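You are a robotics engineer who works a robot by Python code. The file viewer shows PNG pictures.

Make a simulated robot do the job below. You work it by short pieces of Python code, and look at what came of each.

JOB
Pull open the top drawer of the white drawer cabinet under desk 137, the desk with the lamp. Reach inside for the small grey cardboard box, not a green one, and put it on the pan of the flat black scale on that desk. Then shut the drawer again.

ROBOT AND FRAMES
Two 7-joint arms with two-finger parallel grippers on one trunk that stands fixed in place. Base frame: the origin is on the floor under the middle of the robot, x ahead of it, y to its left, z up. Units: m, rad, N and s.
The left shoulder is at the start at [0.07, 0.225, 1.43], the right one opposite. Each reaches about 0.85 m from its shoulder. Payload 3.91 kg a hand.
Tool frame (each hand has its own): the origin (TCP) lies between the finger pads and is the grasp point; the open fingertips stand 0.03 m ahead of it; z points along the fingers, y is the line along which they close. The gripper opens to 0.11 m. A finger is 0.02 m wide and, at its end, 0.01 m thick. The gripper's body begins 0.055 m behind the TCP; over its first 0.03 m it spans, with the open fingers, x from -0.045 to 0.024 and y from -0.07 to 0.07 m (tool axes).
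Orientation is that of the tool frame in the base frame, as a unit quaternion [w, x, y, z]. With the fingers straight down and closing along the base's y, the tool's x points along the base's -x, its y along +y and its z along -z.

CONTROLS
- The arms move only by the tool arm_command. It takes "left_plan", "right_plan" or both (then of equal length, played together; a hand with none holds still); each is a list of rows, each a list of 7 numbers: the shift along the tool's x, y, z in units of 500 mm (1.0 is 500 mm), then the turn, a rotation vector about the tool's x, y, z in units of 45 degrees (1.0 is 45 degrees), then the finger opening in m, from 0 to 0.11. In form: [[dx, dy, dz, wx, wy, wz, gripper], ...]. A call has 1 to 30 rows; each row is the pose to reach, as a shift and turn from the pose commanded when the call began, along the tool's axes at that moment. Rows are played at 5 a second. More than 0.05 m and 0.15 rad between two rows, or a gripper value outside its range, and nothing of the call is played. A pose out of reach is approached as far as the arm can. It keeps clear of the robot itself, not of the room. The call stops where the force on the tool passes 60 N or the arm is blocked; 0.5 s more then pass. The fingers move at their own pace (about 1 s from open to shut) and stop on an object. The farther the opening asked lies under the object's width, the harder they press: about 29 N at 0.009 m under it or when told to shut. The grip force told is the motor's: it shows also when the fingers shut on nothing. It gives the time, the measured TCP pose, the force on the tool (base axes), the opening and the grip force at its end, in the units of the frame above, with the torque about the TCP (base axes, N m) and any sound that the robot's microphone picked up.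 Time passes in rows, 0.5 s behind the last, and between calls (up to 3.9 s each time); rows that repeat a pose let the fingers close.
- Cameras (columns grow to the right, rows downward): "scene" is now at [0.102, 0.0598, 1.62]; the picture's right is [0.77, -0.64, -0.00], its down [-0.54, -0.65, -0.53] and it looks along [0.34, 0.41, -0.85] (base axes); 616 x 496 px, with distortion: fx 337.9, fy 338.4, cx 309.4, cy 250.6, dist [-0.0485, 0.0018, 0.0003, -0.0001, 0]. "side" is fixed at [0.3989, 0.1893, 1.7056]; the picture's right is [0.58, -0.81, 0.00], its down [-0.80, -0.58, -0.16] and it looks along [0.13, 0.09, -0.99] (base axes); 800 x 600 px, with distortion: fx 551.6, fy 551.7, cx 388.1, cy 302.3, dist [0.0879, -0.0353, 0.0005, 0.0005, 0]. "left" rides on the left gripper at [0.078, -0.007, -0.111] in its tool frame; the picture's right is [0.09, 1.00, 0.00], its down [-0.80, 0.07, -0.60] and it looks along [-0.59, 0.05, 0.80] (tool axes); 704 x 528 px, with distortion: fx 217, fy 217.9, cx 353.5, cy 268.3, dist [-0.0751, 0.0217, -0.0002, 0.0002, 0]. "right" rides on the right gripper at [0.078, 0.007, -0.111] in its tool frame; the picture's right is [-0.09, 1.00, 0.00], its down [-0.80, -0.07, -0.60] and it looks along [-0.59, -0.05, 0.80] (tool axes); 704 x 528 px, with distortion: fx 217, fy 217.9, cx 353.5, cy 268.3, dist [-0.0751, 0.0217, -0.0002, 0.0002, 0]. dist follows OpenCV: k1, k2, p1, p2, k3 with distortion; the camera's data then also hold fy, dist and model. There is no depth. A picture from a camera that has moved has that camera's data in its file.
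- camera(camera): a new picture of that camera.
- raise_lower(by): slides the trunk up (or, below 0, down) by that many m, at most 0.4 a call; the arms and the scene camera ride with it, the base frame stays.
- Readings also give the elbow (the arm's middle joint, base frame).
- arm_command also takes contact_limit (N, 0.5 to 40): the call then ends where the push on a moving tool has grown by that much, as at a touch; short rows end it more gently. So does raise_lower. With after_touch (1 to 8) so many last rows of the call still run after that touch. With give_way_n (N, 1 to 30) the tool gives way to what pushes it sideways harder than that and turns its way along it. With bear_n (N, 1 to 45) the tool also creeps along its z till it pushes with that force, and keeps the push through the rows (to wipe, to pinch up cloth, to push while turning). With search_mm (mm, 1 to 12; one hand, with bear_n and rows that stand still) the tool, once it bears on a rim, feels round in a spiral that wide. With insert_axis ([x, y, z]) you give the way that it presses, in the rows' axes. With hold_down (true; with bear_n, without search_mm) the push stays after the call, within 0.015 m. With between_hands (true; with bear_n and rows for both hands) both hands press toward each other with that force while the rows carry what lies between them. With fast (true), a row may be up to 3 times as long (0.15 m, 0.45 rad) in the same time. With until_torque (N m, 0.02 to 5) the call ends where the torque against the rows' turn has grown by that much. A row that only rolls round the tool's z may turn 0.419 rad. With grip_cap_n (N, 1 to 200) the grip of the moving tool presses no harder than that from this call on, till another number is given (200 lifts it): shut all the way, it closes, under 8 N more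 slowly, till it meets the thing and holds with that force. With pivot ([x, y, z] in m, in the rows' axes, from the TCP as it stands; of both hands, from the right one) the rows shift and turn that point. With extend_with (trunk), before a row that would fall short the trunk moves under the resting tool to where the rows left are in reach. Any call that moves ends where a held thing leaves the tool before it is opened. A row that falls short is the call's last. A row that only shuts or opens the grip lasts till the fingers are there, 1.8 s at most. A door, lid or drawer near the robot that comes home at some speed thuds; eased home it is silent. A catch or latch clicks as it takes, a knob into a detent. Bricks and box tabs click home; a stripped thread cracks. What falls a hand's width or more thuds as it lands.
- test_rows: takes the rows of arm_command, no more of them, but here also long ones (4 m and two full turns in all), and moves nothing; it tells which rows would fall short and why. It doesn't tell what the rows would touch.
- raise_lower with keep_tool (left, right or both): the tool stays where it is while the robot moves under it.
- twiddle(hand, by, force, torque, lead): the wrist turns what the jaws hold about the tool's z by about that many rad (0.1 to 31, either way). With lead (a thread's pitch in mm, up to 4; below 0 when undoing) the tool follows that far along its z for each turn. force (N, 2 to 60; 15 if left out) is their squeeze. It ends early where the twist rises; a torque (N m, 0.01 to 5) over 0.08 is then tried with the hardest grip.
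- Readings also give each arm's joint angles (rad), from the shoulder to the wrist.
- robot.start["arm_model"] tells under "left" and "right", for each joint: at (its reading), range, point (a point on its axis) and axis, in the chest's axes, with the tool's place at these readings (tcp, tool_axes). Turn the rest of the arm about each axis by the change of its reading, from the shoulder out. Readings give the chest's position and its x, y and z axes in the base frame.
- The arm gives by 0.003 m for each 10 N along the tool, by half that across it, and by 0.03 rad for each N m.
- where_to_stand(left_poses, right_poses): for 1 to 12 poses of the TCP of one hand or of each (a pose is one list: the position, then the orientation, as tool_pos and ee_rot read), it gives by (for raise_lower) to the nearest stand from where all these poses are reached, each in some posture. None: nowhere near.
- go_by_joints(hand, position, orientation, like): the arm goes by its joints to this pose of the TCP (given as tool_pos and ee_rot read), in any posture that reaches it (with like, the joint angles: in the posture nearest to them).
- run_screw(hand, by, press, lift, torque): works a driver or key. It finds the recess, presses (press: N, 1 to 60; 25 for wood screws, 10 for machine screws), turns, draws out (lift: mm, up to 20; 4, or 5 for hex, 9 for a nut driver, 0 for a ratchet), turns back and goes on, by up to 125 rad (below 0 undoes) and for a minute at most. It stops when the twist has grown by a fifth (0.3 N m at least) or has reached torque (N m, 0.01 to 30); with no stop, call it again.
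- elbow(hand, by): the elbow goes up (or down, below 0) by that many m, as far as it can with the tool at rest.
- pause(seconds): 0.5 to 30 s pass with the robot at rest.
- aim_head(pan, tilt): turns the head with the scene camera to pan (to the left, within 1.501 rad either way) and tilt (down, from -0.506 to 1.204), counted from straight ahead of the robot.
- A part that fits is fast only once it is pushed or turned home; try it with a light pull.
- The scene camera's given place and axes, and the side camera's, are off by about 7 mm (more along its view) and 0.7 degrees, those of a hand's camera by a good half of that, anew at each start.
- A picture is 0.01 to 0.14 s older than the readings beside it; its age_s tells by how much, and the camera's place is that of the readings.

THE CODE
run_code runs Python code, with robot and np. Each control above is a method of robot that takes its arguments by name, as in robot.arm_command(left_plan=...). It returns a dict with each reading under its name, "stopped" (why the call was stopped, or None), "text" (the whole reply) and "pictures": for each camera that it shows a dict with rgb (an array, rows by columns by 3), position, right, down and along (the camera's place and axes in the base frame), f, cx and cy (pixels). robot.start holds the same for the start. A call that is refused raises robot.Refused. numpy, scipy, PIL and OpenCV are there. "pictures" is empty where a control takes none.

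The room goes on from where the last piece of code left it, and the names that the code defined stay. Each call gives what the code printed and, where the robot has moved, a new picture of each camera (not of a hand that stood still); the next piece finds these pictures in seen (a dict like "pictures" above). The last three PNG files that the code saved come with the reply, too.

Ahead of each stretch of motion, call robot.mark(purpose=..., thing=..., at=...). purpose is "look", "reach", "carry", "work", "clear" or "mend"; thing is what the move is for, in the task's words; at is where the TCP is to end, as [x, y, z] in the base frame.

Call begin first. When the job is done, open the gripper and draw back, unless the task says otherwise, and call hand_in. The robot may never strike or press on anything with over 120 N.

Request:
begin()

```text
The code runs in /workdir/runs/start0.
time_s: 0.0
left_tool_pos: [0.3082, 0.367, 0.9863]
left_ee_rot: [-0.001, -0.001, 1.0, -0.001]
left_ft_force: [0.1, -0.4, -0.4]
left_torque: [-0.01, 0.02, -0.03]
left_finger_gap: 0.11
left_gripper_force: 0.0
left_joint angles: [-0.127, 1.323, -0.374, 1.998, -1.204, -0.429, 1.95]
left_elbow: [0.0785, 0.5152, 1.3492]
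right_tool_pos: [0.4434, 0.005, 1.0426]
right_ee_rot: [-0.001, 0.0, 1.0, -0.001]
right_ft_force: [-0.4, -0.8, 0.3]
right_torque: [0.0, -0.02, 0.0]
right_finger_gap: 0.11
right_gripper_force: 0.0
right_joint angles: [0.227, -0.073, -0.625, 1.66, 0.237, -1.892, 0.4]
right_elbow: [0.153, -0.1913, 1.1443]
trunk travel left (down, up): [-0.925, 0.015]
chest position: [0.003, 0.0032, 1.4303]
chest axes: [[1.0, -0.0002, -0.0028], [0.0002, 1.0, -0.002], [0.0028, 0.002, 1.0]]
head pan, tilt: [0.873, 1.004]
at 0 s; pictures: scene, right, left, side
```

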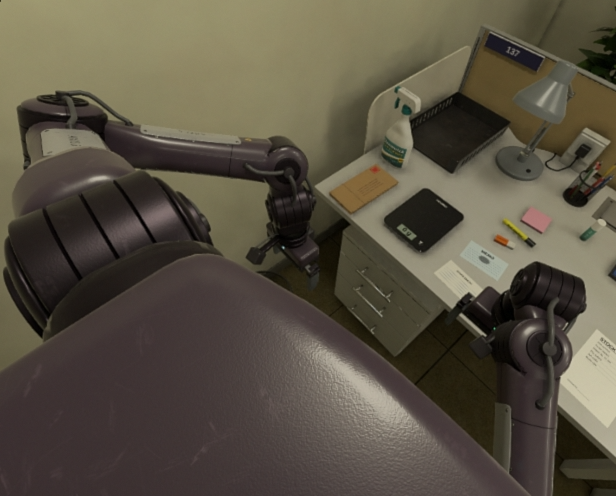

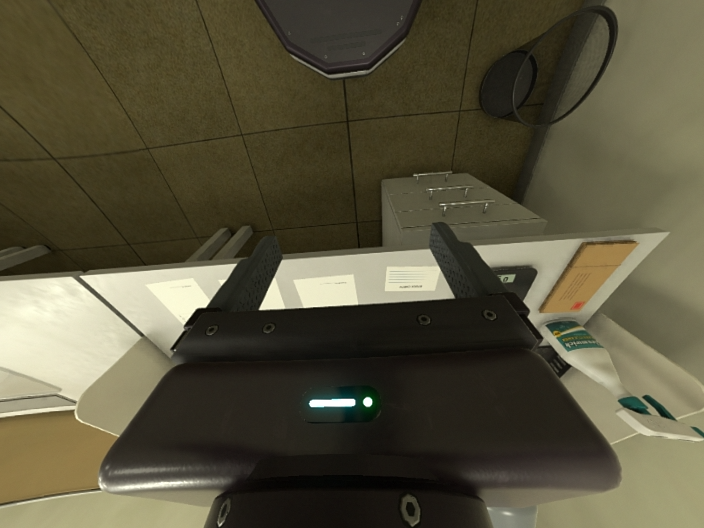

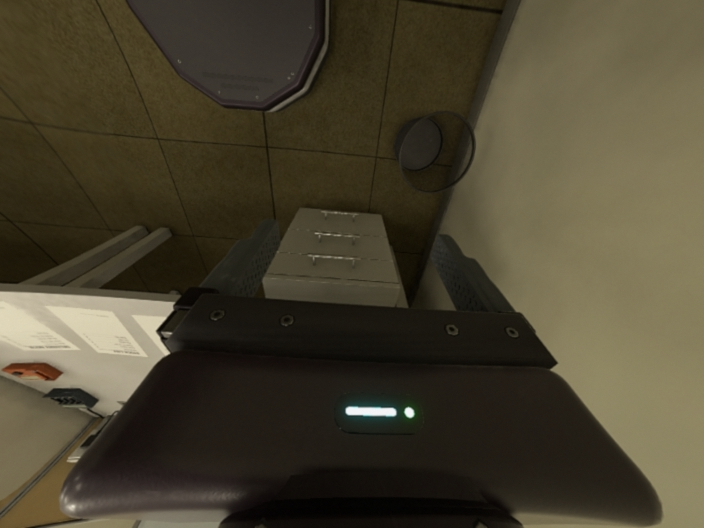

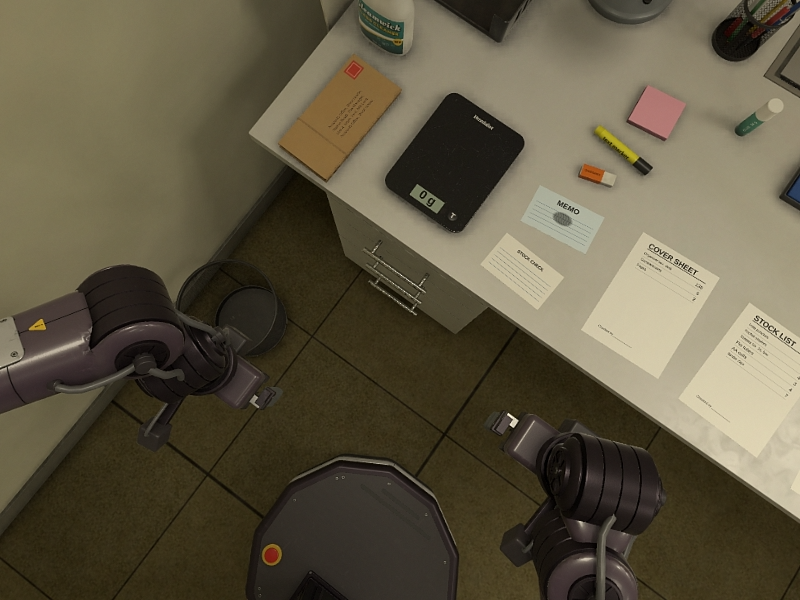

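```python
import numpy as np, cv2, json
from PIL import Image
from scipy.spatial.transform import Rotation as R
S=robot.start
print(S.keys())
for k,v in S['pictures'].items():
    print(k,{a:(b if a!='rgb' else b.shape) for a,b in v.items()})
print(json.dumps(S['arm_model'],default=lambda o:np.asarray(o).tolist()))
def crop(p,box,name,s=4):
    im=Image.fromarray(np.asarray(p['rgb']).astype(np.uint8)).crop(box)
    im=im.resize((im.width*s,im.height*s),Image.BICUBIC); im.save(name)
P=S['pictures']
crop(P['scene'],(310,170,490,370),'a.png',5)
crop(P['side'],(310,170,510,350),'b.png',5)
crop(P['right'],(370,150,570,270),'c.png',6)
```

```text
dict_keys(['stopped', 'text', 'time_s', 'left_tool_pos', 'left_ee_rot', 'left_ft_force', 'left_torque', 'left_finger_gap', 'left_gripper_force', 'left_joint angles', 'left_elbow', 'right_tool_pos', 'right_ee_rot', 'right_ft_force', 'right_torque', 'right_finger_gap', 'right_gripper_force', 'right_joint angles', 'right_elbow', 'trunk travel left (down, up)', 'chest position', 'chest axes', 'head pan, tilt', 'pictures', 'arm_model'])
scene {'position': array([0.102 , 0.0598, 1.62  ]), 'right': array([ 0.766 , -0.6428, -0.0008]), 'down': array([-0.5439, -0.6475, -0.5338]), 'along': array([ 0.3426,  0.4093, -0.8456]), 'f': 337.9, 'cx': 309.4, 'cy': 250.6, 'fy': 338.4, 'dist': array([-0.0485,  0.0018,  0.0003, -0.0001,  0.    ]), 'model': 'radial', 'age_s': 0.018, 'rgb': (496, 616, 3)}
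right {'position': array([0.3662, 0.0122, 1.1561]), 'right': array([ 0.0893,  0.996 , -0.003 ]), 'down': array([ 0.8013, -0.07  ,  0.5941]), 'along': array([ 0.5915, -0.0555, -0.8044]), 'f': 217.0, 'cx': 353.5, 'cy': 268.3, 'fy': 217.9, 'dist': array([-0.0751,  0.0217, -0.0002,  0.0002,  0.    ]), 'model': 'radial', 'age_s': 0.031, 'rgb': (528, 704, 3)}
left {'position': array([0.2284, 0.3586, 1.099 ]), 'right': array([-8.710e-02,  9.963e-01,  8.000e-04]), 'down': array([0.8022, 0.0696, 0.593 ]), 'along': array([ 0.5907,  0.0523, -0.8052]), 'f': 217.0, 'cx': 353.5, 'cy': 268.3, 'fy': 217.9, 'dist': array([-0.0751,  0.0217, -0.0002,  0.0002,  0.    ]), 'model': 'radial', 'age_s': 0.026, 'rgb': (528, 704, 3)}
side {'position': array([0.3989, 0.1893, 1.7056]), 'right': array([ 0.5835, -0.8121,  0.    ]), 'down': array([-0.8015, -0.5758, -0.1613]), 'along': array([ 0.131 ,  0.0941, -0.9869]), 'f': 551.6, 'cx': 388.1, 'cy': 302.3, 'fy': 551.7, 'dist': array([ 0.0879, -0.0353,  0.0005,  0.0005,  0.    ]), 'model': 'radial', 'age_s': 0.11, 'rgb': (600, 800, 3)}
{"left": {"at": [-0.12723, 1.32331, -0.37263, 1.99875, -1.20375, -0.42987, 1.94918], "range": [[-1.15192, 2.96706], [-0.40143, 2.56563], [-2.56563, 2.56563], [0.03491, 2.51327], [-1.46608, 1.46608], [-2.00713, 2.00713], [-3.00197, 3.00197]], "point": [[0.066, 0.1521, 0.0007], [0.066, 0.2221, 0.0008], [0.0633, 0.3094, -0.0209], [0.0745, 0.5113, -0.0808], [0.3131, 0.3906, -0.1814], [0.3019, 0.3618, -0.2497], [0.3021, 0.3619, -0.3047]], "axis": [[0.0, -1.0, -0.002], [0.9923, 0.0003, -0.1241], [0.0304, -0.97, 0.2411], [-0.4734, -0.2265, -0.8512], [-0.3377, -0.8459, 0.4129], [-0.9292, 0.3695, -0.0031], [-0.0044, -0.0029, 1.0]], "slides": [false, false, false, false, false, false, false], "tcp": [0.3027, 0.3623, -0.4397], "tool_axes":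 [[-1.0, 0.0001, -0.0044], [0.0001, 1.0, 0.0029], [0.0044, 0.0029, -1.0]]}, "right": {"at": [0.22724, -0.07278, -0.62465, 1.65928, 0.23684, -1.89229, 0.39968], "range": [[-1.15192, 2.96706], [-0.40143, 2.56563], [-2.56563, 2.56563], [0.03491, 2.51327], [-1.46608, 1.46608], [-2.00713, 2.00713], [-3.00197, 3.00197]], "point": [[0.066, -0.1579, 0.0001], [0.066, -0.2279, -0.0001], [0.0865, -0.2212, -0.0875], [0.1499, -0.1939, -0.2868], [0.3715, -0.0278, -0.2167], [0.437, -0.0002, -0.1926], [0.4372, 0.0, -0.2476]], "axis": [[0.0, -1.0, -0.002], [-0.9737, 0.0005, -0.228], [0.2274, 0.0746, -0.9709], [0.5828, -0.8092, 0.0743], [0.2954, 0.1258, -0.947], [0.3889, -0.9213, -0.0011], [0.0046, 0.0031, -1.0]], "slides": [false, false, false, false, false, false, false], "tcp": [0.4378, 0.0004, -0.3826], "tool_axes": [[-1.0, 0.0002, -0.0046], [0.0002, 1.0, 0.0031], [0.0046, 0.0031, -1.0]]}}
at 0 s; pictures: a.png, b.png, c.png
```

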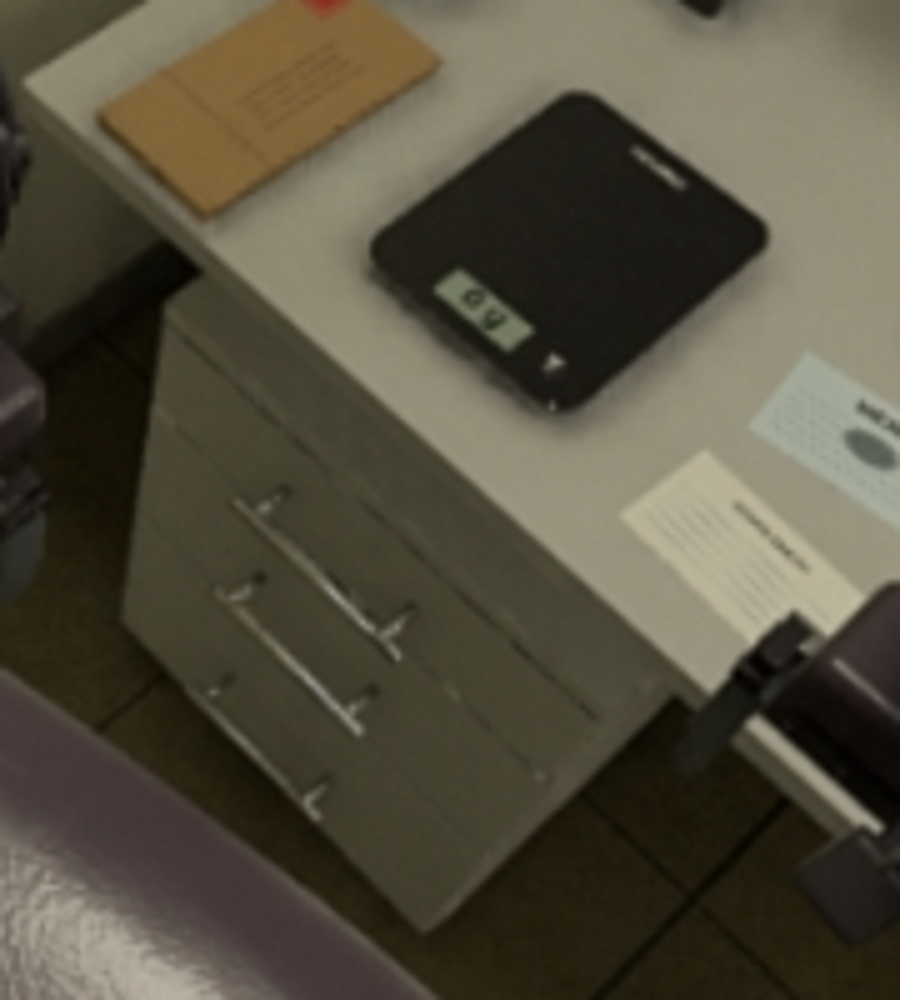

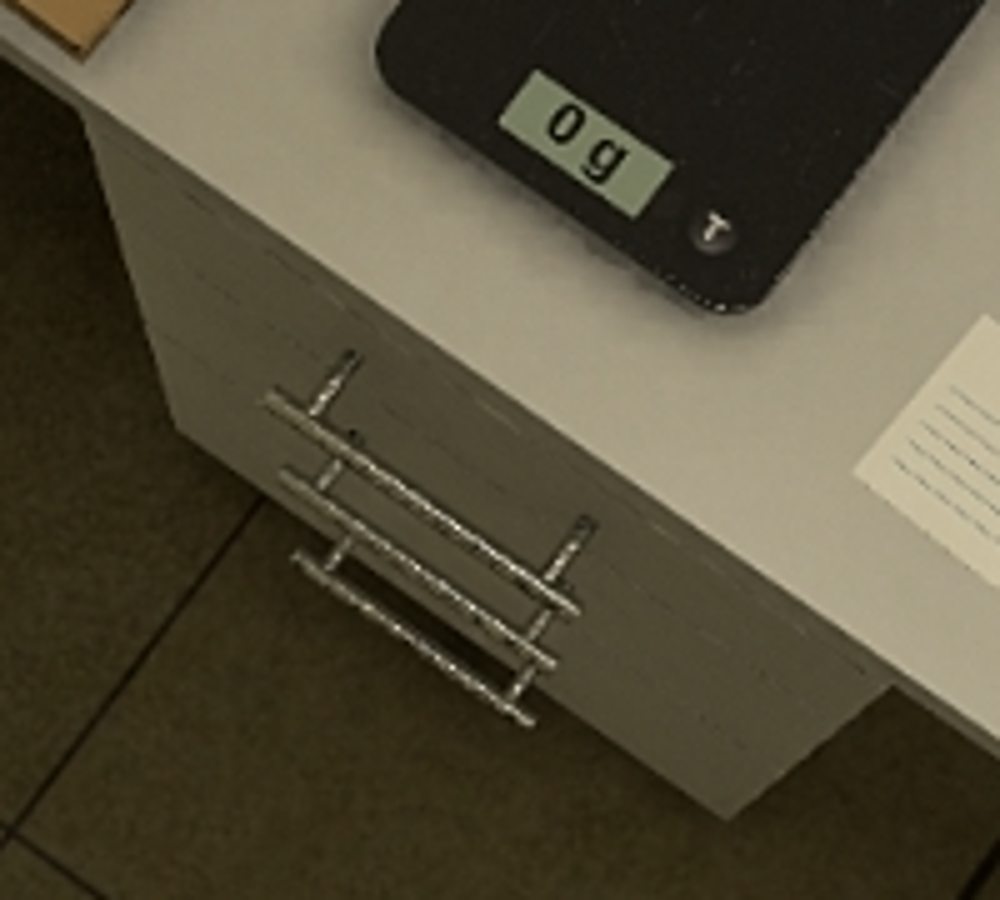

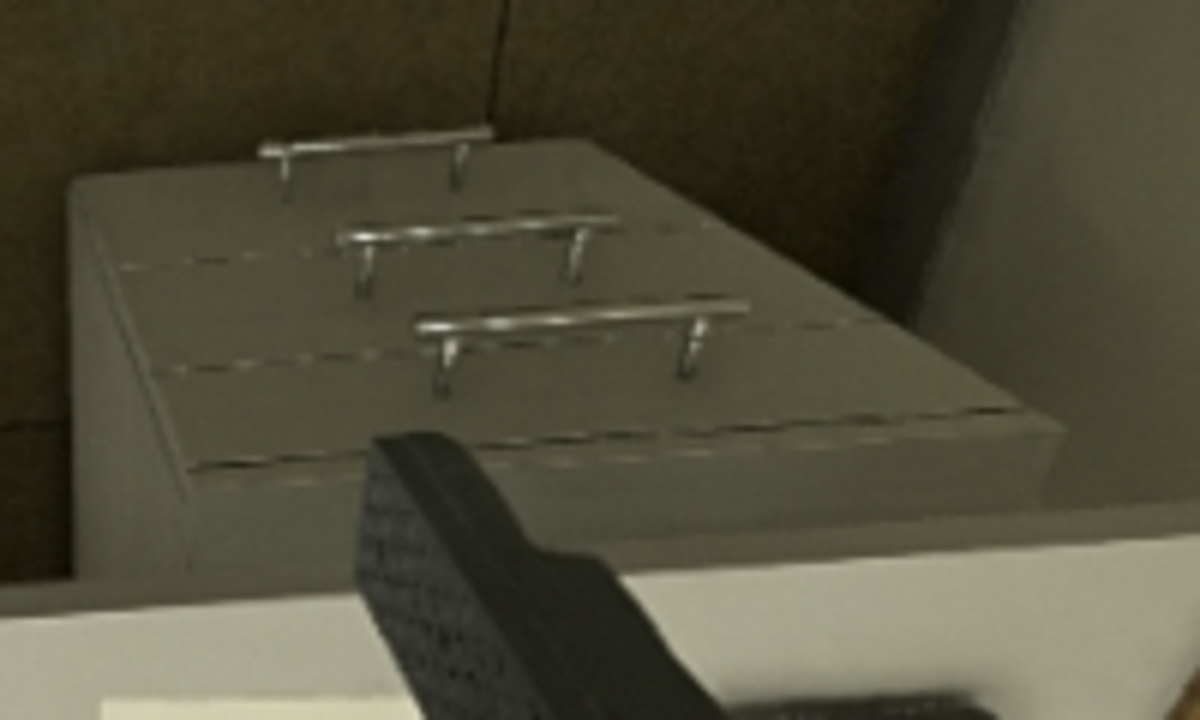

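```python
crop(P['left'],(255,195,415,315),'a.png',7)
def Kd(p):
    return np.array([[p['f'],0,p['cx']],[0,p.get('fy',p['f']),p['cy']],[0,0,1.]]),np.array(p['dist'],float)
def ray(p,uv):
    K,d=Kd(p)
    n=cv2.undistortPointsIter(np.array([[uv]],float),K,d,None,None,(cv2.TERM_CRITERIA_COUNT|cv2.TERM_CRITERIA_EPS,100,1e-10))[0,0]
    v=n[0]*np.array(p['right'])+n[1]*np.array(p['down'])+np.array(p['along'])
    return np.array(p['position']),v/np.linalg.norm(v)
def proj(p,X):
    K,d=Kd(p); X=np.atleast_2d(X)-p['position']
    c=np.stack([X@p['right'],X@p['down'],X@p['along']],1)
    return cv2.projectPoints(c,np.zeros(3),np.zeros(3),K,d)[0][:,0]
def tri(obs):
    A=np.zeros((3,3));b=np.zeros(3);rs=[]
    for p,uv in obs:
        o,v=ray(p,uv);M=np.eye(3)-np.outer(v,v);A+=M;b+=M@o;rs.append((o,M))
    X=np.linalg.solve(A,b)
    return X.round(4),[round(float(np.linalg.norm(M@(X-o))),4) for o,M in rs]
def onz(p,uv,z):
    o,v=ray(p,uv);return (o+v*(z-o[2])/v[2]).round(4)
def un(box0,s,uv): return (box0[0]+(uv[0]+.5)/s-.5,box0[1]+(uv[1]+.5)/s-.5)
sc=lambda *uv:(P['scene'],un((310,170),5,uv))
sd=lambda *uv:(P['side'],un((310,170),5,uv))
rt=lambda *uv:(P['right'],un((370,150),6,uv))
print('top handle L end',tri([sc(236,499),sd(267,397),rt(748,306)]))
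print('top handle R end',tri([sc(400,659),sd(578,610),rt(417,329)]))
print('post L base',tri([sc(284,490),sd(352,357),rt(685,375)]))
print('post R base',tri([sc(411,609),sd(587,523),rt(441,393)]))
print('2nd L',tri([sc(217,588),sd(281,471),rt(618,219)]))
print('2nd R',tri([sc(362,733),sd(555,665),rt(338,239)]))
print('3rd R',tri([sc(320,820),sd(534,723),rt(260,151)]))
print('bottom R',tri([sc(424,932),sd(728,820),rt(74,181)]))
print('bottom L',tri([sc(122,622),sd(177,428),rt(586,139)]))
print('top L',tri([sc(167,302),rt(1062,428)]))
print('desk corner',tri([sc(24,80),(P['side'],(249,132)),(P['right'],(670,232))]))
```

```text
top handle L end (array([0.6188, 0.4129, 0.5306]), [0.0055, 0.0021, 0.0054])
top handle R end (array([0.6219, 0.2486, 0.5227]), [0.0048, 0.0017, 0.005])
post L base (array([0.658 , 0.3971, 0.5186]), [0.0047, 0.0004, 0.0046])
post R base (array([0.658 , 0.2686, 0.5191]), [0.0049, 0.0013, 0.0044])
2nd L (array([0.6193, 0.4124, 0.3838]), [0.0064, 0.0033, 0.0068])
2nd R (array([0.6202, 0.2486, 0.3804]), [0.0061, 0.0024, 0.0066])
3rd R (array([0.6192, 0.2479, 0.1761]), [0.0066, 0.0035, 0.0084])
bottom R (array([0.6549, 0.1251, 0.0727]), [0.0058, 0.0034, 0.0073])
bottom L (array([0.6549, 0.5353, 0.0674]), [0.0051, 0.0034, 0.0078])
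top L (array([0.6608, 0.5393, 0.6031]), [0.0056, 0.0056])
desk corner (array([0.63  , 0.6676, 0.7568]), [0.0041, 0.0018, 0.0057])
at 0 s; pictures: a.png
```

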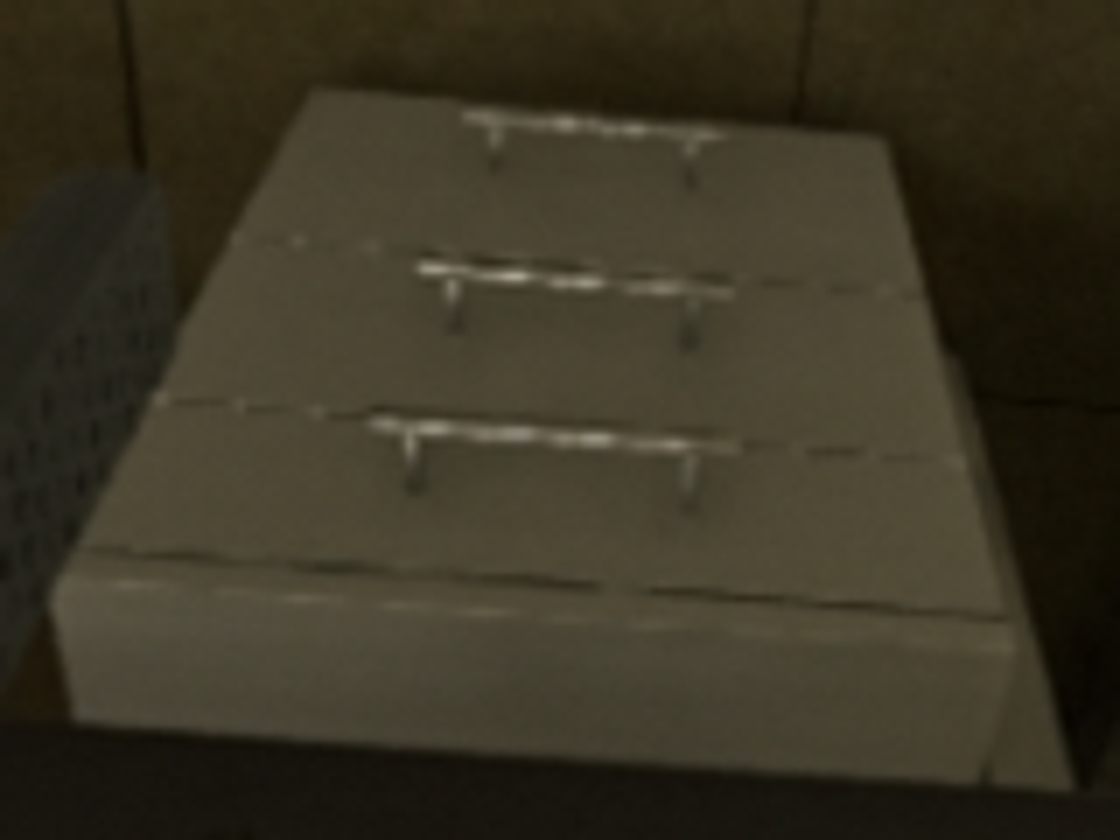

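```python
lf=lambda *uv:(P['left'],un((255,195),7,uv))
print('top handle L end',tri([sc(236,499),sd(267,397),rt(748,306),lf(740,447)]),tri([rt(748,306),lf(740,447)]))
print('top handle R end',tri([sc(400,659),sd(578,610),rt(417,329),lf(370,424)]),tri([rt(417,329),lf(370,424)]))
print('post L base',tri([sc(284,490),sd(352,357),rt(685,375),lf(688,506)]))
print('post R base',tri([sc(411,609),sd(587,523),rt(441,393),lf(414,489)]))
print('2nd L',tri([sc(217,588),sd(281,471),rt(618,219),lf(735,293)]))
print('2nd R',tri([sc(362,733),sd(555,665),rt(338,239),lf(418,269)]))
print('bottom R',tri([sc(424,932),sd(728,820),rt(74,181),lf(313,90)]))
print('bottom L',tri([sc(122,622),sd(177,428),rt(586,139),lf(885,138)]))
print('top L',tri([sc(167,302),rt(1062,428),lf(1015,650)]))
print('gap R',tri([sc(600,717),rt(188,471),lf(80,549)]))
print('gap L',tri([sc(168,322),rt(1025,409),lf(1008,617)]))
print('gap2 R',tri([sc(545,780),rt(152,373),lf(155,400)]))
for uv in [(249,132),(500,312),(800,527)]: print('desk edge',onz(P['side'],uv,0.75))
for uv in [(455,91),(527,139),(459,235),(383,184),(428,198),(453,216)]: print('scale',onz(P['side'],uv,0.77))
for uv in [(0,530),(100,415),(290,180)]: print('wall',onz(P['side'],uv,0.0))
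for uv in [(340,458),(390,460),(435,495),(460,560),(290,480),(255,530)]: print('base',onz(P['side'],uv,0.3))
crop(P['side'],(370,75,550,250),'a.png',5)
crop(P['scene'],(370,175,480,265),'b.png',8)
crop(P['right'],(470,240,590,320),'c.png',8)
```

```text
top handle L end (array([0.6206, 0.4163, 0.5191]), [0.0088, 0.001, 0.0037, 0.0066]) (array([0.6145, 0.4155, 0.5209]), [0.0025, 0.0025])
top handle R end (array([0.6213, 0.2481, 0.519 ]), [0.0068, 0.0029, 0.0033, 0.0062]) (array([0.6148, 0.2466, 0.5223]), [0.0019, 0.0019])
post L base (array([0.6581, 0.3973, 0.5139]), [0.0069, 0.0012, 0.0028, 0.0059])
post R base (array([0.6569, 0.2676, 0.5172]), [0.0069, 0.0021, 0.0023, 0.0061])
2nd L (array([0.6216, 0.4168, 0.3684]), [0.0102, 0.0019, 0.0049, 0.0068])
2nd R (array([0.6201, 0.2487, 0.3721]), [0.0093, 0.0031, 0.0037, 0.0079])
bottom R (array([0.6571, 0.1248, 0.0494]), [0.0117, 0.0034, 0.0028, 0.0115])
bottom L (array([0.6562, 0.5398, 0.05  ]), [0.0096, 0.0044, 0.0056, 0.0095])
top L (array([0.6618, 0.5415, 0.5974]), [0.0075, 0.004, 0.0041])
gap R (array([0.6653, 0.1239, 0.5704]), [0.0088, 0.0032, 0.0062])
gap L (array([0.6636, 0.5414, 0.5722]), [0.0078, 0.0045, 0.0035])
gap2 R (array([0.6608, 0.125 , 0.4537]), [0.009, 0.0025, 0.0067])
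desk edge [0.6334 0.6704 0.75  ]
desk edge [0.6257 0.112  0.75  ]
desk edge [ 0.6135 -0.458   0.75  ]
scale [0.9082 0.4063 0.77  ]
scale [0.9072 0.2496 0.77  ]
scale [0.6923 0.2474 0.77  ]
scale [0.6905 0.41   0.77  ]
scale [0.7159 0.3302 0.77  ]
scale [0.7145 0.2756 0.77  ]
wall [-0.5449  0.8633  0.    ]
wall [-0.1483  0.8487 -0.    ]
wall [0.7654 0.8428 0.    ]
base [0.2028 0.1936 0.3   ]
base [0.2703 0.0912 0.3   ]
base [ 0.2684 -0.044   0.3   ]
base [ 0.1845 -0.1733  0.3   ]
base [0.0917 0.2619 0.3   ]
base [-0.045   0.2605  0.3   ]
at 0 s; pictures: a.png, b.png, c.png
```

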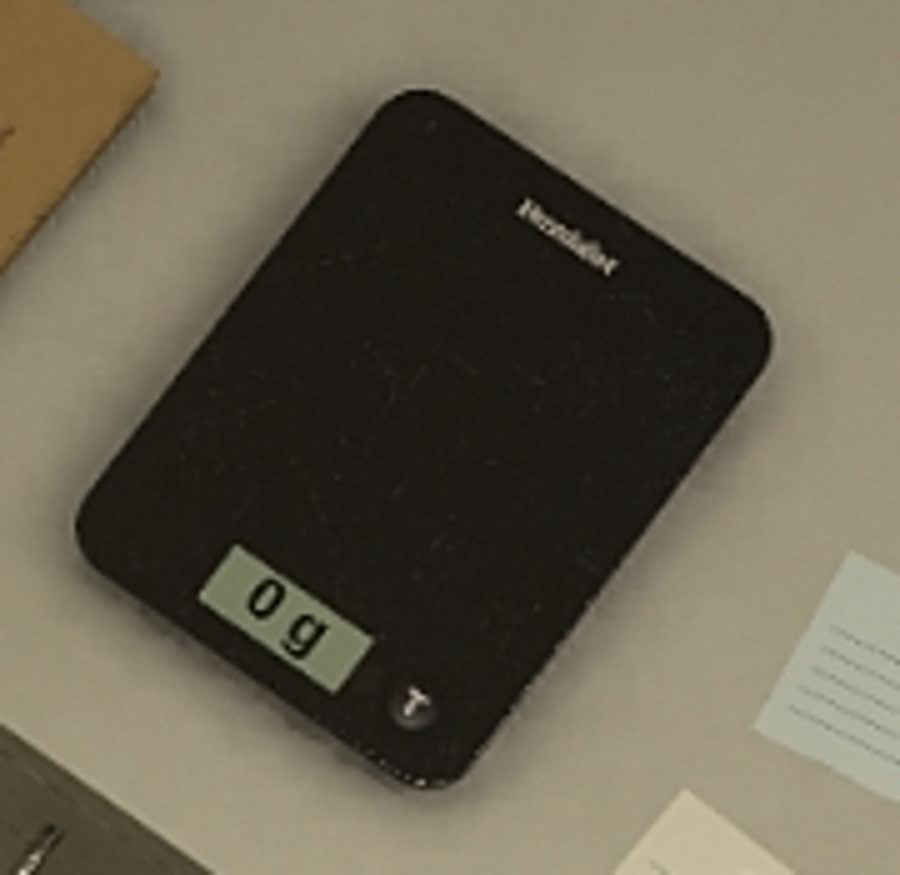

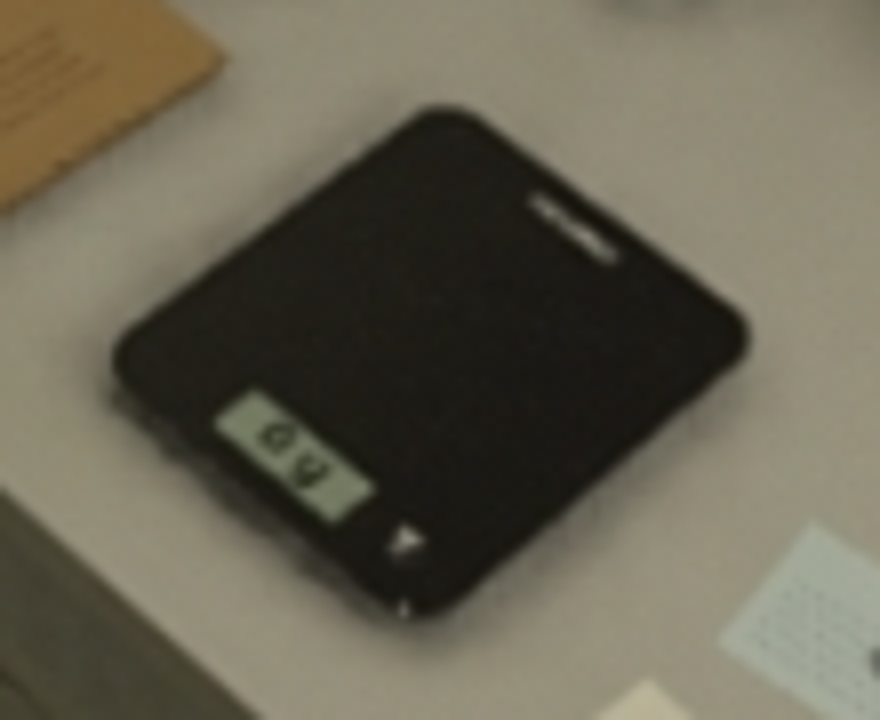

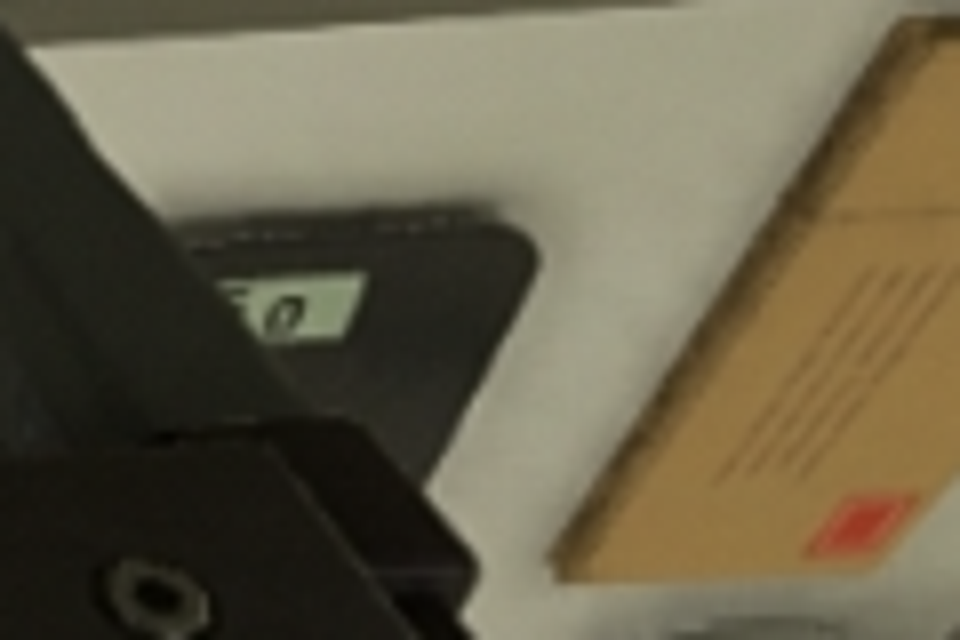

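```python
from scipy.optimize import least_squares
sd2=lambda *uv:(P['side'],un((370,75),5,uv))
sc2=lambda *uv:(P['scene'],un((370,175),8,uv))
rt2=lambda *uv:(P['right'],un((470,240),8,uv))
for k in P: P[k]['name']=k
OBS={'hL':[sc(236,499),sd(267,397),rt(748,306),lf(740,447)],
'hR':[sc(400,659),sd(578,610),rt(417,329),lf(370,424)],
'pL':[sc(284,490),sd(352,357),rt(685,375),lf(688,506)],
'pR':[sc(411,609),sd(587,523),rt(441,393),lf(414,489)],
'2L':[sc(217,588),sd(281,471),rt(618,219),lf(735,293)],
'2R':[sc(362,733),sd(555,665),rt(338,239),lf(418,269)],
'3R':[sc(320,820),sd(534,723),rt(260,151),lf(462,117)],
'bR':[sc(424,932),sd(728,820),rt(74,181),lf(313,90)],
'bL':[sc(122,622),sd(177,428),rt(586,139),lf(885,138)],
'tL':[sc(167,302),rt(1062,428),lf(1015,650)],
'desk':[sc(24,80),(P['side'],(249,132)),(P['right'],(670,232))],
'disp1':[sd2(198,597),sc2(213,425),rt2(367,272)],
'disp2':[sd2(236,545),sc2(254,388),rt2(343,339)],
'disp3':[sd2(375,640),sc2(377,489)],
'disp4':[sd2(336,694),sc2(335,525)],
'logo':[sd2(567,237),sc2(573,228)],
'stamp':[(P['side'],(353.5,69.5)),(P['scene'],(374.5,170)),rt2(863,526)],
'envc':[sd2(158,72),sc2(226,57),rt2(560,582)],
'note':[sd2(686,790),sc2(651,680),(P['right'],(384.5,291))],
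}
def adj(p,c):
    q=dict(p);M=np.stack([p['right'],p['down'],p['along']],1)
    M2=M@R.from_rotvec(c[3:]).as_matrix()
    q['position']=np.array(p['position'])+M@c[:3];q['right'],q['down'],q['along']=M2.T
    return q
names=['scene','side','left','right']
def BA(OBS):
    ks=list(OBS);X0=np.array([tri(OBS[k])[0] for k in ks])
    def f(x):
        C=x[:24].reshape(4,6);X=x[24:].reshape(-1,3);r=[]
        for i,n in enumerate(names):
            s=1 if i<2 else .55
            r+=list(C[i,:3]/(np.array([.004,.004,.006])*s))+list(C[i,3:]/(0.007*s))
        for k,Xk in zip(ks,X):
            for p,uv in OBS[k]:
                r+=list((proj(adj(p,C[names.index(p['name'])]),Xk)[0]-uv)/0.5)
        return np.array(r)
    s=least_squares(f,np.r_[np.zeros(24),X0.ravel()],loss='soft_l1',x_scale=0.01)
    return dict(zip(names,s.x[:24].reshape(4,6))),dict(zip(ks,s.x[24:].reshape(-1,3))),s
CC,XX,s=BA(OBS)
np.set_printoptions(precision=4,suppress=True,linewidth=160)
print(CC,np.abs(s.fun).max(),s.cost)
for k in XX: print(k,XX[k])
AM=S['arm_model']['left']
def fk(q,AM=AM):
    Rm=np.eye(3);t=np.zeros(3);pts=[]
    for i in range(7):
        a=np.array(AM['axis'][i]);a=a/np.linalg.norm(a);p=np.array(AM['point'][i])
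        pts.append(Rm@p+t)
        Ri=R.from_rotvec(a*(q[i]-AM['at'][i])).as_matrix()
        t=Rm@(p-Ri@p)+t;Rm=Rm@Ri
    return Rm@np.array(AM['tcp'])+t,Rm@np.array(AM['tool_axes']).T,np.array(pts)
lo,hi=np.array(AM['range']).T
def ik(pos,Rt,h,q0,w=0.003):
    c=np.array([0.003,0.003,h])
    def f(q):
        p,Rm,_=fk(q)
        return np.r_[p+c-pos,0.3*R.from_matrix(Rm@Rt.T).as_rotvec(),w*(q-q0)]
    s=least_squares(f,np.clip(q0,lo+.031,hi-.031),bounds=(lo+.03,hi-.03))
    return s.x,np.linalg.norm(s.fun[:6]),fk(s.x)[2]+c
def quat(Rm):
    q=R.from_matrix(Rm).as_quat();return [float(q[3]),*map(float,q[:3])]
def rot(q): return R.from_quat([q[1],q[2],q[3],q[0]]).as_matrix()
def Rhandle(th,sgn):
    th=np.radians(th);z=np.array([np.cos(th),0,-np.sin(th)]);x=np.array([0,sgn,0.]);return np.stack([x,np.cross(z,x),z],1)
def Rdown(tilt,sgn=1,yaw=0):
    t=np.radians(tilt);z=np.array([np.sin(t),0,-np.cos(t)]);y=np.array([0,sgn,0.])
    return R.from_euler('z',yaw,degrees=True).as_matrix()@np.stack([np.cross(y,z),y,z],1)
q0=np.array(S['left_joint angles'])
for h in (1.05,0.95,0.85):
  for th in (15,30,40):
    for sg in (1,-1):
        q,e,pts=ik(np.array([.61,.332,.525]),Rhandle(th,sg),h,q0)
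        q2,e2,pts2=ik(np.array([.28,.332,.525]),Rhandle(th,sg),h,q)
        print(h,th,sg,q.round(2),round(e,3),pts[3].round(2),'|',q2.round(2),round(e2,3),pts2[3].round(2))
```

```text
{'scene': array([-0.0014,  0.0014, -0.0017, -0.0048, -0.0044,  0.0033]), 'side': array([ 0.0023,  0.001 , -0.0057, -0.0063, -0.0026, -0.0066]), 'left': array([-0.0007,  0.0006,  0.0015, -0.0053, -0.0013, -0.0015]), 'right': array([ 0.0017, -0.0005,  0.    ,  0.0011, -0.0003,  0.0013])} 97.49687864905968 109.67385562961016
hL [0.6109 0.4114 0.5315]
hR [0.6135 0.2459 0.529 ]
pL [0.6484 0.3926 0.526 ]
pR [0.6482 0.265  0.528 ]
2L [0.611  0.4115 0.3848]
2R [0.6115 0.2463 0.385 ]
3R [0.6097 0.2453 0.183 ]
bR [0.6475 0.1236 0.067 ]
bL [0.6441 0.5311 0.0747]
tL [0.6533 0.5353 0.6064]
desk [0.6229 0.6643 0.7579]
disp1 [0.6951 0.3585 0.7732]
disp2 [0.718  0.3584 0.7757]
disp3 [0.7192 0.2982 0.774 ]
disp4 [0.6957 0.2981 0.772 ]
logo [0.8808 0.3295 0.7741]
stamp [0.8273 0.579  0.7688]
envc [0.8504 0.4884 0.7645]
note [0.7451 0.1786 0.7559]
1.05 15 1 [ 0.4   0.59 -1.19  0.86  0.65  0.01 -0.39] 0.0 [0.18 0.38 0.81] | [-0.23  0.9  -1.38  1.41  1.35  0.01 -0.51] 0.0 [0.03 0.45 0.85]
1.05 15 -1 [ 0.11  0.24 -0.06  0.95 -0.03  0.25  1.82] 0.0 [0.12 0.3  0.76] | [-0.86  0.21  0.1   1.6   0.04  0.54  1.83] 0.0 [-0.14  0.29  0.84]
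1.05 30 1 [ 0.49  0.75 -1.25  1.1   0.33 -0.23 -0.32] 0.0 [0.18 0.42 0.85] | [-0.1   1.1  -1.51  1.68  1.15 -0.23 -0.53] 0.0 [0.05 0.48 0.9 ]
1.05 30 -1 [ 0.11  0.39 -0.24  1.12 -0.03 -0.13  2.03] 0.0 [0.12 0.34 0.78] | [-0.94  0.44 -0.03  1.79  0.2   0.16  2.  ] 0.0 [-0.14  0.35  0.87]
1.05 40 1 [ 0.57  0.8  -1.25  1.16  0.07 -0.32 -0.24] 0.0 [0.2  0.43 0.87] | [ 0.    1.22 -1.57  1.82  0.95 -0.37 -0.48] 0.0 [0.07 0.5  0.93]
1.05 40 -1 [ 0.17  0.47 -0.32  1.16 -0.14 -0.34  2.17] 0.0 [0.13 0.36 0.79] | [-0.96  0.55 -0.05  1.88  0.18 -0.09  2.08] 0.0 [-0.13  0.38  0.89]
0.95 15 1 [ 0.29  0.85 -0.98  1.38  0.51 -0.19 -0.54] 0.0 [0.14 0.44 0.75] | [-0.37  1.18 -1.28  1.88  1.37 -0.02 -0.69] 0.0 [0.03 0.5  0.83]
0.95 15 -1 [-0.04  0.39 -0.12  1.41  0.03 -0.05  1.98] 0.0 [0.08 0.34 0.67] | [-1.12  0.33  0.12  2.    0.17  0.37  1.94] 0.0 [-0.18  0.32  0.81]
0.95 30 1 [ 0.42  0.96 -1.01  1.49  0.16 -0.4  -0.37] 0.0 [0.15 0.46 0.79] | [-0.2   1.38 -1.43  2.08  1.19 -0.27 -0.65] 0.0 [0.06 0.52 0.88]
0.95 30 -1 [ 0.03  0.56 -0.23  1.5  -0.09 -0.39  2.21] 0.0 [0.1  0.38 0.7 ] | [-1.12  1.1  -0.31  2.12  0.82 -0.12  2.34] 0.0 [-0.05  0.49  0.87]
0.95 40 1 [ 0.51  0.98 -1.    1.51 -0.14 -0.48 -0.24] 0.0 [0.17 0.47 0.8 ] | [-0.06  1.5  -1.5   2.19  0.98 -0.42 -0.56] 0.0 [0.07 0.52 0.91]
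0.95 40 -1 [ 0.12  0.63 -0.27  1.5  -0.28 -0.56  2.37] 0.0 [0.12 0.4  0.71] | [-0.69  1.48 -0.84  2.2   0.94 -0.4   2.56] 0.0 [0.05 0.52 0.91]
0.85 15 1 [ 0.25  1.04 -0.82  1.7   0.38 -0.37 -0.52] 0.0 [0.12 0.48 0.69] | [-0.79  1.45 -0.92  2.27  1.44 -0.03 -0.79] 0.0 [0.04 0.52 0.81]
0.85 15 -1 [-0.08  0.54 -0.1   1.71  0.   -0.3   2.12] 0.0 [0.07 0.38 0.59] | [-1.12  1.4  -0.56  2.27  1.36 -0.    2.34] 0.0 [0.02 0.52 0.81]
0.85 30 1 [ 0.4   1.12 -0.81  1.76 -0.07 -0.54 -0.27] 0.0 [0.14 0.49 0.72] | [-0.15  1.69 -1.53  2.43  1.26 -0.28 -0.7 ] 0.0 [0.07 0.53 0.87]
0.85 30 -1 [ 0.03  0.7  -0.16  1.75 -0.25 -0.59  2.41] 0.0 [0.1  0.42 0.62] | [-0.59  1.7  -1.12  2.43  1.32 -0.29  2.45] 0.0 [0.09 0.52 0.86]
0.85 40 1 [ 0.51  1.1  -0.77  1.73 -0.44 -0.58 -0.1 ] 0.0 [0.16 0.49 0.73] | [-1.12  2.1  -0.69  2.48  1.42 -0.52 -0.44] 0.003 [0.2  0.49 0.9 ]
0.85 40 -1 [ 0.16  0.73 -0.16  1.72 -0.56 -0.73  2.6 ] 0.0 [0.13 0.42 0.63] | [-1.12  2.1  -0.69  2.48  1.42 -0.52  2.7 ] 0.003 [0.2  0.49 0.9 ]
at 0 s; pictures: none, as the robot has not moved
```

```python
for k in OBS:
    print(k,[(p['name'],(proj(adj(p,CC[p['name']]),XX[k])[0]-uv).round(1).tolist()) for p,uv in OBS[k]])
OBS['note']=[sd2(686,790),sc2(651,680),(P['right'],(435,291))]
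CC,XX,s=BA(OBS)
print(CC,np.abs(s.fun).max(),s.cost)
for k in XX: print(k,XX[k])
qh=np.array([0.11,0.39,-0.24,1.12,-0.03,-0.13,2.03])
for h in (1.1,1.03):
  for tilt in (0,20,35,45):
    for sg in (1,-1):
        q,e,pts=ik(np.array([.5,.332,.51]),Rdown(tilt,sg),h,qh)
        q2,e2,pts2=ik(np.array([.80,.33,.81]),Rdown(tilt,sg),h,q)
        print(h,tilt,sg,q.round(2),round(e,3),pts[3].round(2),'|',q2.round(2),round(e2,3),pts2[3].round(2))
print(robot.where_to_stand(left_poses=[[.61,.33,.527]+quat(Rhandle(25,-1)),[.28,.33,.527]+quat(Rhandle(25,-1)),[.5,.33,.5]+quat(Rdown(20,1)),[.8,.33,.81]+quat(Rdown(25,1))])['text'])
```

```text
hL [('scene', [-0.6, -0.1]), ('side', [0.1, -0.2]), ('right', [-0.1, -0.4]), ('left', [-0.3, 0.3])]
hR [('scene', [0.1, -0.4]), ('side', [-0.2, 0.1]), ('right', [-0.3, 0.1]), ('left', [0.0, -0.0])]
pL [('scene', [0.4, 0.1]), ('side', [0.1, -0.1]), ('right', [0.2, -0.2]), ('left', [0.1, -0.0])]
pR [('scene', [0.5, 0.1]), ('side', [0.1, -0.1]), ('right', [0.3, -0.2]), ('left', [0.1, -0.1])]
2L [('scene', [-0.9, -0.4]), ('side', [0.0, -0.1]), ('right', [-0.1, -0.0]), ('left', [-0.5, -0.1])]
2R [('scene', [-0.1, 0.1]), ('side', [-0.0, 0.0]), ('right', [0.0, 0.1]), ('left', [0.0, 0.1])]
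3R [('scene', [-0.0, 0.0]), ('side', [-0.0, 0.3]), ('right', [-0.0, 0.4]), ('left', [0.3, 0.1])]
bR [('scene', [0.1, 0.3]), ('side', [-0.1, -0.2]), ('right', [-0.0, -0.2]), ('left', [-0.1, 0.3])]
bL [('scene', [0.0, -0.3]), ('side', [-0.1, 0.1]), ('right', [-0.3, 0.0]), ('left', [0.0, 0.0])]
tL [('scene', [0.2, 0.3]), ('right', [0.1, 0.3]), ('left', [0.1, -0.2])]
desk [('scene', [-0.1, 0.3]), ('side', [0.0, -0.1]), ('right', [0.0, 0.1])]
disp1 [('side', [-0.2, 0.1]), ('scene', [0.1, -0.1]), ('right', [-0.2, 0.1])]
disp2 [('side', [-0.1, -0.0]), ('scene', [0.1, 0.2]), ('right', [0.0, 0.0])]
disp3 [('side', [0.2, 0.0]), ('scene', [-0.3, -0.1])]
disp4 [('side', [0.2, 0.0]), ('scene', [-0.3, -0.1])]
logo [('side', [-0.0, -0.0]), ('scene', [0.1, 0.0])]
stamp [('side', [-0.1, 0.1]), ('scene', [-0.1, -0.4]), ('right', [-0.1, 0.1])]
envc [('side', [-0.2, -0.0]), ('scene', [0.1, 0.2]), ('right', [-0.1, 0.2])]
note [('side', [0.5, -0.1]), ('scene', [0.2, 0.1]), ('right', [48.7, -0.6])]
{'scene': array([-0.0012,  0.0001, -0.0006, -0.0056, -0.0046,  0.0032]), 'side': array([ 0.0013,  0.001 , -0.0037, -0.0059, -0.0021, -0.0061]), 'left': array([-0.0005,  0.0005,  0.0018, -0.0051, -0.0008, -0.0012]), 'right': array([ 0.0007, -0.0006, -0.0005,  0.0008,  0.0003,  0.0015])} 1.765613727950381 12.119024303840696
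hL [0.6114 0.412  0.5305]
hR [0.614  0.2464 0.5278]
pL [0.6489 0.3931 0.525 ]
pR [0.6486 0.2655 0.5271]
2L [0.6116 0.4121 0.3834]
2R [0.6122 0.2468 0.3833]
3R [0.6105 0.2459 0.1805]
bR [0.6483 0.124  0.0641]
bL [0.6449 0.5321 0.0722]
tL [0.6536 0.5359 0.6059]
desk [0.6227 0.6637 0.7587]
disp1 [0.6952 0.3588 0.773 ]
disp2 [0.718  0.3586 0.7756]
disp3 [0.7186 0.2985 0.7749]
disp4 [0.6952 0.2985 0.7729]
logo [0.8798 0.3296 0.775 ]
stamp [0.8267 0.5786 0.7695]
envc [0.8499 0.4882 0.765 ]
note [0.7419 0.1799 0.7619]
1.1 0 1 [ 0.61  0.54 -0.76  0.75 -1.03 -0.61  1.28] 0.0 [0.23 0.37 0.89] | [ 1.36  0.14  0.03  0.12 -0.01 -1.36 -0.14] 0.071 [0.36 0.27 1.06]
1.1 0 -1 [ 0.32 -0.02  0.3   0.98  0.38 -1.26  2.5 ] 0.0 [0.18 0.23 0.82] | [ 1.36  0.14  0.04  0.12  0.03 -1.36  2.97] 0.072 [0.36 0.27 1.06]
1.1 20 1 [ 0.32  0.73 -0.76  1.19 -0.58 -0.53  1.24] 0.0 [0.16 0.42 0.89] | [ 1.33  0.15  0.09  0.13 -0.02 -1.08 -0.16] 0.02 [0.36 0.27 1.05]
1.1 20 -1 [ 0.13 -0.14  0.5   1.24  0.03 -0.98  2.6 ] 0.0 [0.12 0.19 0.81] | [ 1.33  0.15  0.1   0.13  0.01 -1.08  2.96] 0.02 [0.36 0.27 1.05]
1.1 35 1 [ 0.17  0.78 -0.79  1.29 -0.16 -0.42  1.11] 0.0 [0.12 0.43 0.88] | [ 1.2   0.29 -0.35  0.35 -0.61 -0.76  0.6 ] 0.0 [0.35 0.31 1.01]
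1.1 35 -1 [-0.02 -0.09  0.47  1.28 -0.26 -0.67  2.87] 0.0 [0.08 0.21 0.8 ] | [ 1.05  0.11  0.21  0.57 -0.02 -1.02  2.93] 0.0 [0.34 0.26 0.97]
1.1 45 1 [ 0.09  0.75 -0.8   1.28  0.1  -0.3   1.01] 0.0 [0.1  0.42 0.87] | [ 1.05  0.44 -0.59  0.66 -0.62 -0.56  0.89] 0.0 [0.32 0.34 0.98]
1.1 45 -1 [-0.08 -0.04  0.42  1.26 -0.32 -0.41  2.97] 0.0 [0.06 0.22 0.8 ] | [ 0.89  0.09  0.24  0.78 -0.1  -0.9   2.97] 0.0 [0.31 0.26 0.93]
1.03 0 1 [ 0.62  0.66 -0.72  1.03 -1.26 -0.65  1.52] 0.0 [0.22 0.4  0.84] | [ 1.45  0.14  0.02  0.12 -0.01 -1.47 -0.14] 0.066 [0.37 0.27 1.02]
1.03 0 -1 [ 0.25  0.01  0.2   1.25  0.47 -1.49  2.48] 0.0 [0.16 0.23 0.75] | [ 1.45  0.14  0.02  0.12  0.03 -1.47  2.97] 0.066 [0.37 0.27 1.02]
1.03 20 1 [ 0.29  0.84 -0.64  1.43 -0.77 -0.63  1.39] 0.0 [0.14 0.44 0.84] | [ 1.43  0.15  0.07  0.13 -0.03 -1.2  -0.14] 0.012 [0.37 0.27 1.01]
1.03 20 -1 [ 0.1  -0.21  0.47  1.49  0.17 -1.17  2.47] 0.0 [0.12 0.17 0.74] | [ 1.43  0.15  0.09  0.13  0.01 -1.2   2.96] 0.012 [0.37 0.27 1.01]
1.03 35 1 [ 0.1   0.91 -0.66  1.55 -0.29 -0.54  1.2 ] 0.0 [0.1  0.46 0.84] | [ 1.24  0.32 -0.28  0.48 -0.73 -0.92  0.67] 0.0 [0.35 0.31 0.96]
1.03 35 -1 [-0.04 -0.2   0.54  1.55 -0.27 -0.88  2.81] 0.0 [0.08 0.18 0.73] | [ 1.08  0.1   0.19  0.7  -0.01 -1.18  2.93] 0.0 [0.34 0.26 0.91]
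1.03 45 1 [ 0.    0.9  -0.68  1.56  0.01 -0.44  1.07] 0.0 [0.09 0.45 0.84] | [ 1.09  0.44 -0.44  0.76 -0.73 -0.73  0.88] 0.0 [0.32 0.35 0.92]
1.03 45 -1 [-0.13 -0.13  0.48  1.55 -0.38 -0.63  2.97] 0.0 [0.05 0.2  0.73] | [ 0.93  0.08  0.24  0.9  -0.09 -1.07  2.97] 0.0 [0.32 0.25 0.87]
by: None
at 0 s; pictures: scene, side
```

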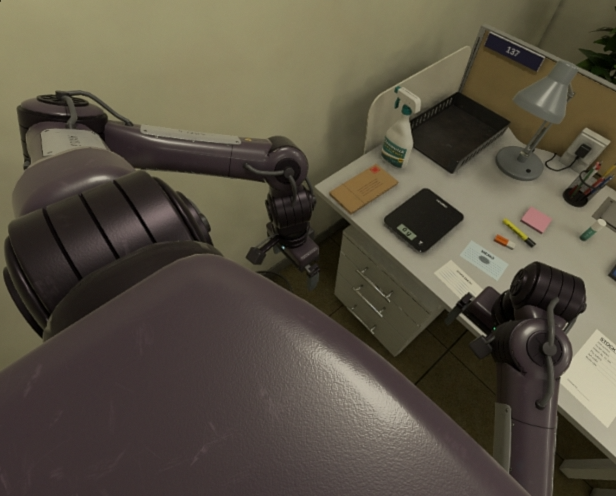

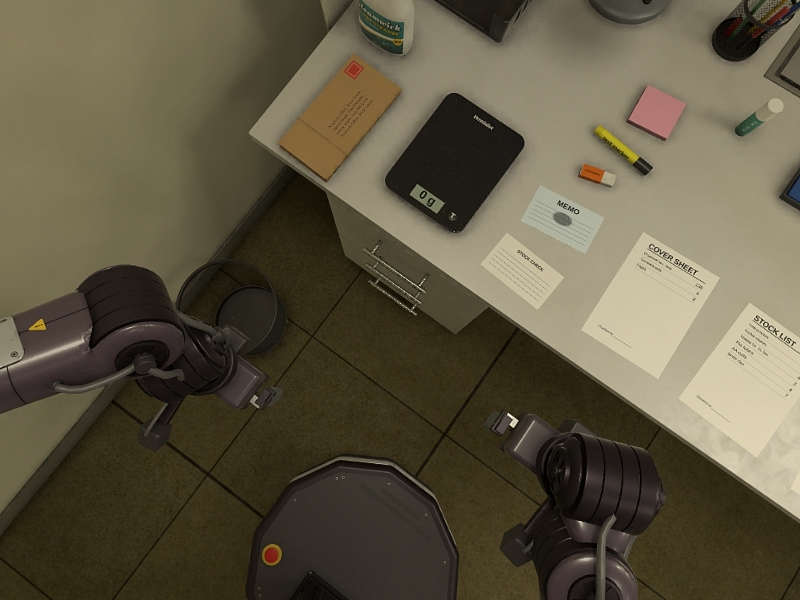

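```python
from scipy.spatial.transform import Slerp
from scipy.interpolate import PchipInterpolator, CubicSpline
last=dict(S)
def upd(r,show=True):
    global last
    last=r
    if show: print('stopped:',r['stopped'],'| t',r['time_s'],'pos',r['left_tool_pos'],'rot',r['left_ee_rot'],'F',r['left_ft_force'],'T',r['left_torque'],'gap',r['left_finger_gap'],'gf',r['left_gripper_force'],'q',r['left_joint angles'],'elbow',r['left_elbow'],'chest',r.get('chest position'),[l for l in r['text'].split('\n') if 'sound' in l.lower() or 'heard' in l.lower()])
    return r
def cur(): return np.array(last['left_tool_pos'],float),rot(last['left_ee_rot'])
def torows(poses,base=None):
    p0,R0=base or cur()
    return [[*map(float,R0.T@(np.array(p)-p0)/0.5),*map(float,R.from_matrix(R0.T@Rm).as_rotvec()/(np.pi/4)),float(g)] for p,Rm,g in poses]
def path(wps,g0,step=0.035,astep=0.12,base=None,ease=True):
    # wps: (pos,R,gap); one smooth curve through them
    p0,R0=base or cur()
    ps=np.array([p0]+[w[0] for w in wps],float);Rs=R.from_matrix(np.array([R0]+[w[1] for w in wps]));gs=[g0]+[w[2] for w in wps]
    d=np.maximum(np.linalg.norm(np.diff(ps,axis=0),axis=1)/step,(Rs[:-1].inv()*Rs[1:]).magnitude()/astep);d=np.maximum(d,1e-3)
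    T=np.r_[0,np.cumsum(d)];f=PchipInterpolator(T,ps);sl=Slerp(T,Rs)
    n=int(np.ceil(T[-1]+(1.4 if ease else 0)));w=np.ones(n)
    if ease and n>=4: w[0]=.55;w[-2]=.7;w[-1]=.35
    ts=np.clip(np.cumsum(w)/w.sum()*T[-1],0,T[-1])
    return [(f(t),sl(t).as_matrix(),float(np.interp(t,T,gs))) for t in ts]
Rh=Rhandle(22,-1)
H=np.array([0.613,0.329,0.528])
pre=H-0.085*Rh[:,2]
robot.mark(purpose='reach',thing='handle of the top drawer',at=pre.tolist())
upd(robot.raise_lower(by=-0.39))
ps=path([(pre,Rh,0.045)],0.11)
rows=torows(ps);print(len(rows))
t=robot.test_rows(left_plan=rows);print(t['text'])
```

```text
stopped: None | t 5.2 pos [0.308, 0.3658, 0.5984] rot [-0.001, -0.001, 1.0, -0.001] F [0.1, -0.3, -0.3] T [-0.01, 0.01, -0.02] gap 0.11 gf 0.1 q [-0.126, 1.321, -0.368, 1.998, -1.211, -0.428, 1.95] elbow [0.0764, 0.5121, 0.9571] chest [0.0039, 0.003, 1.0395] []
18
every row is in reach
at 5 s; pictures: scene, right, left, side
```

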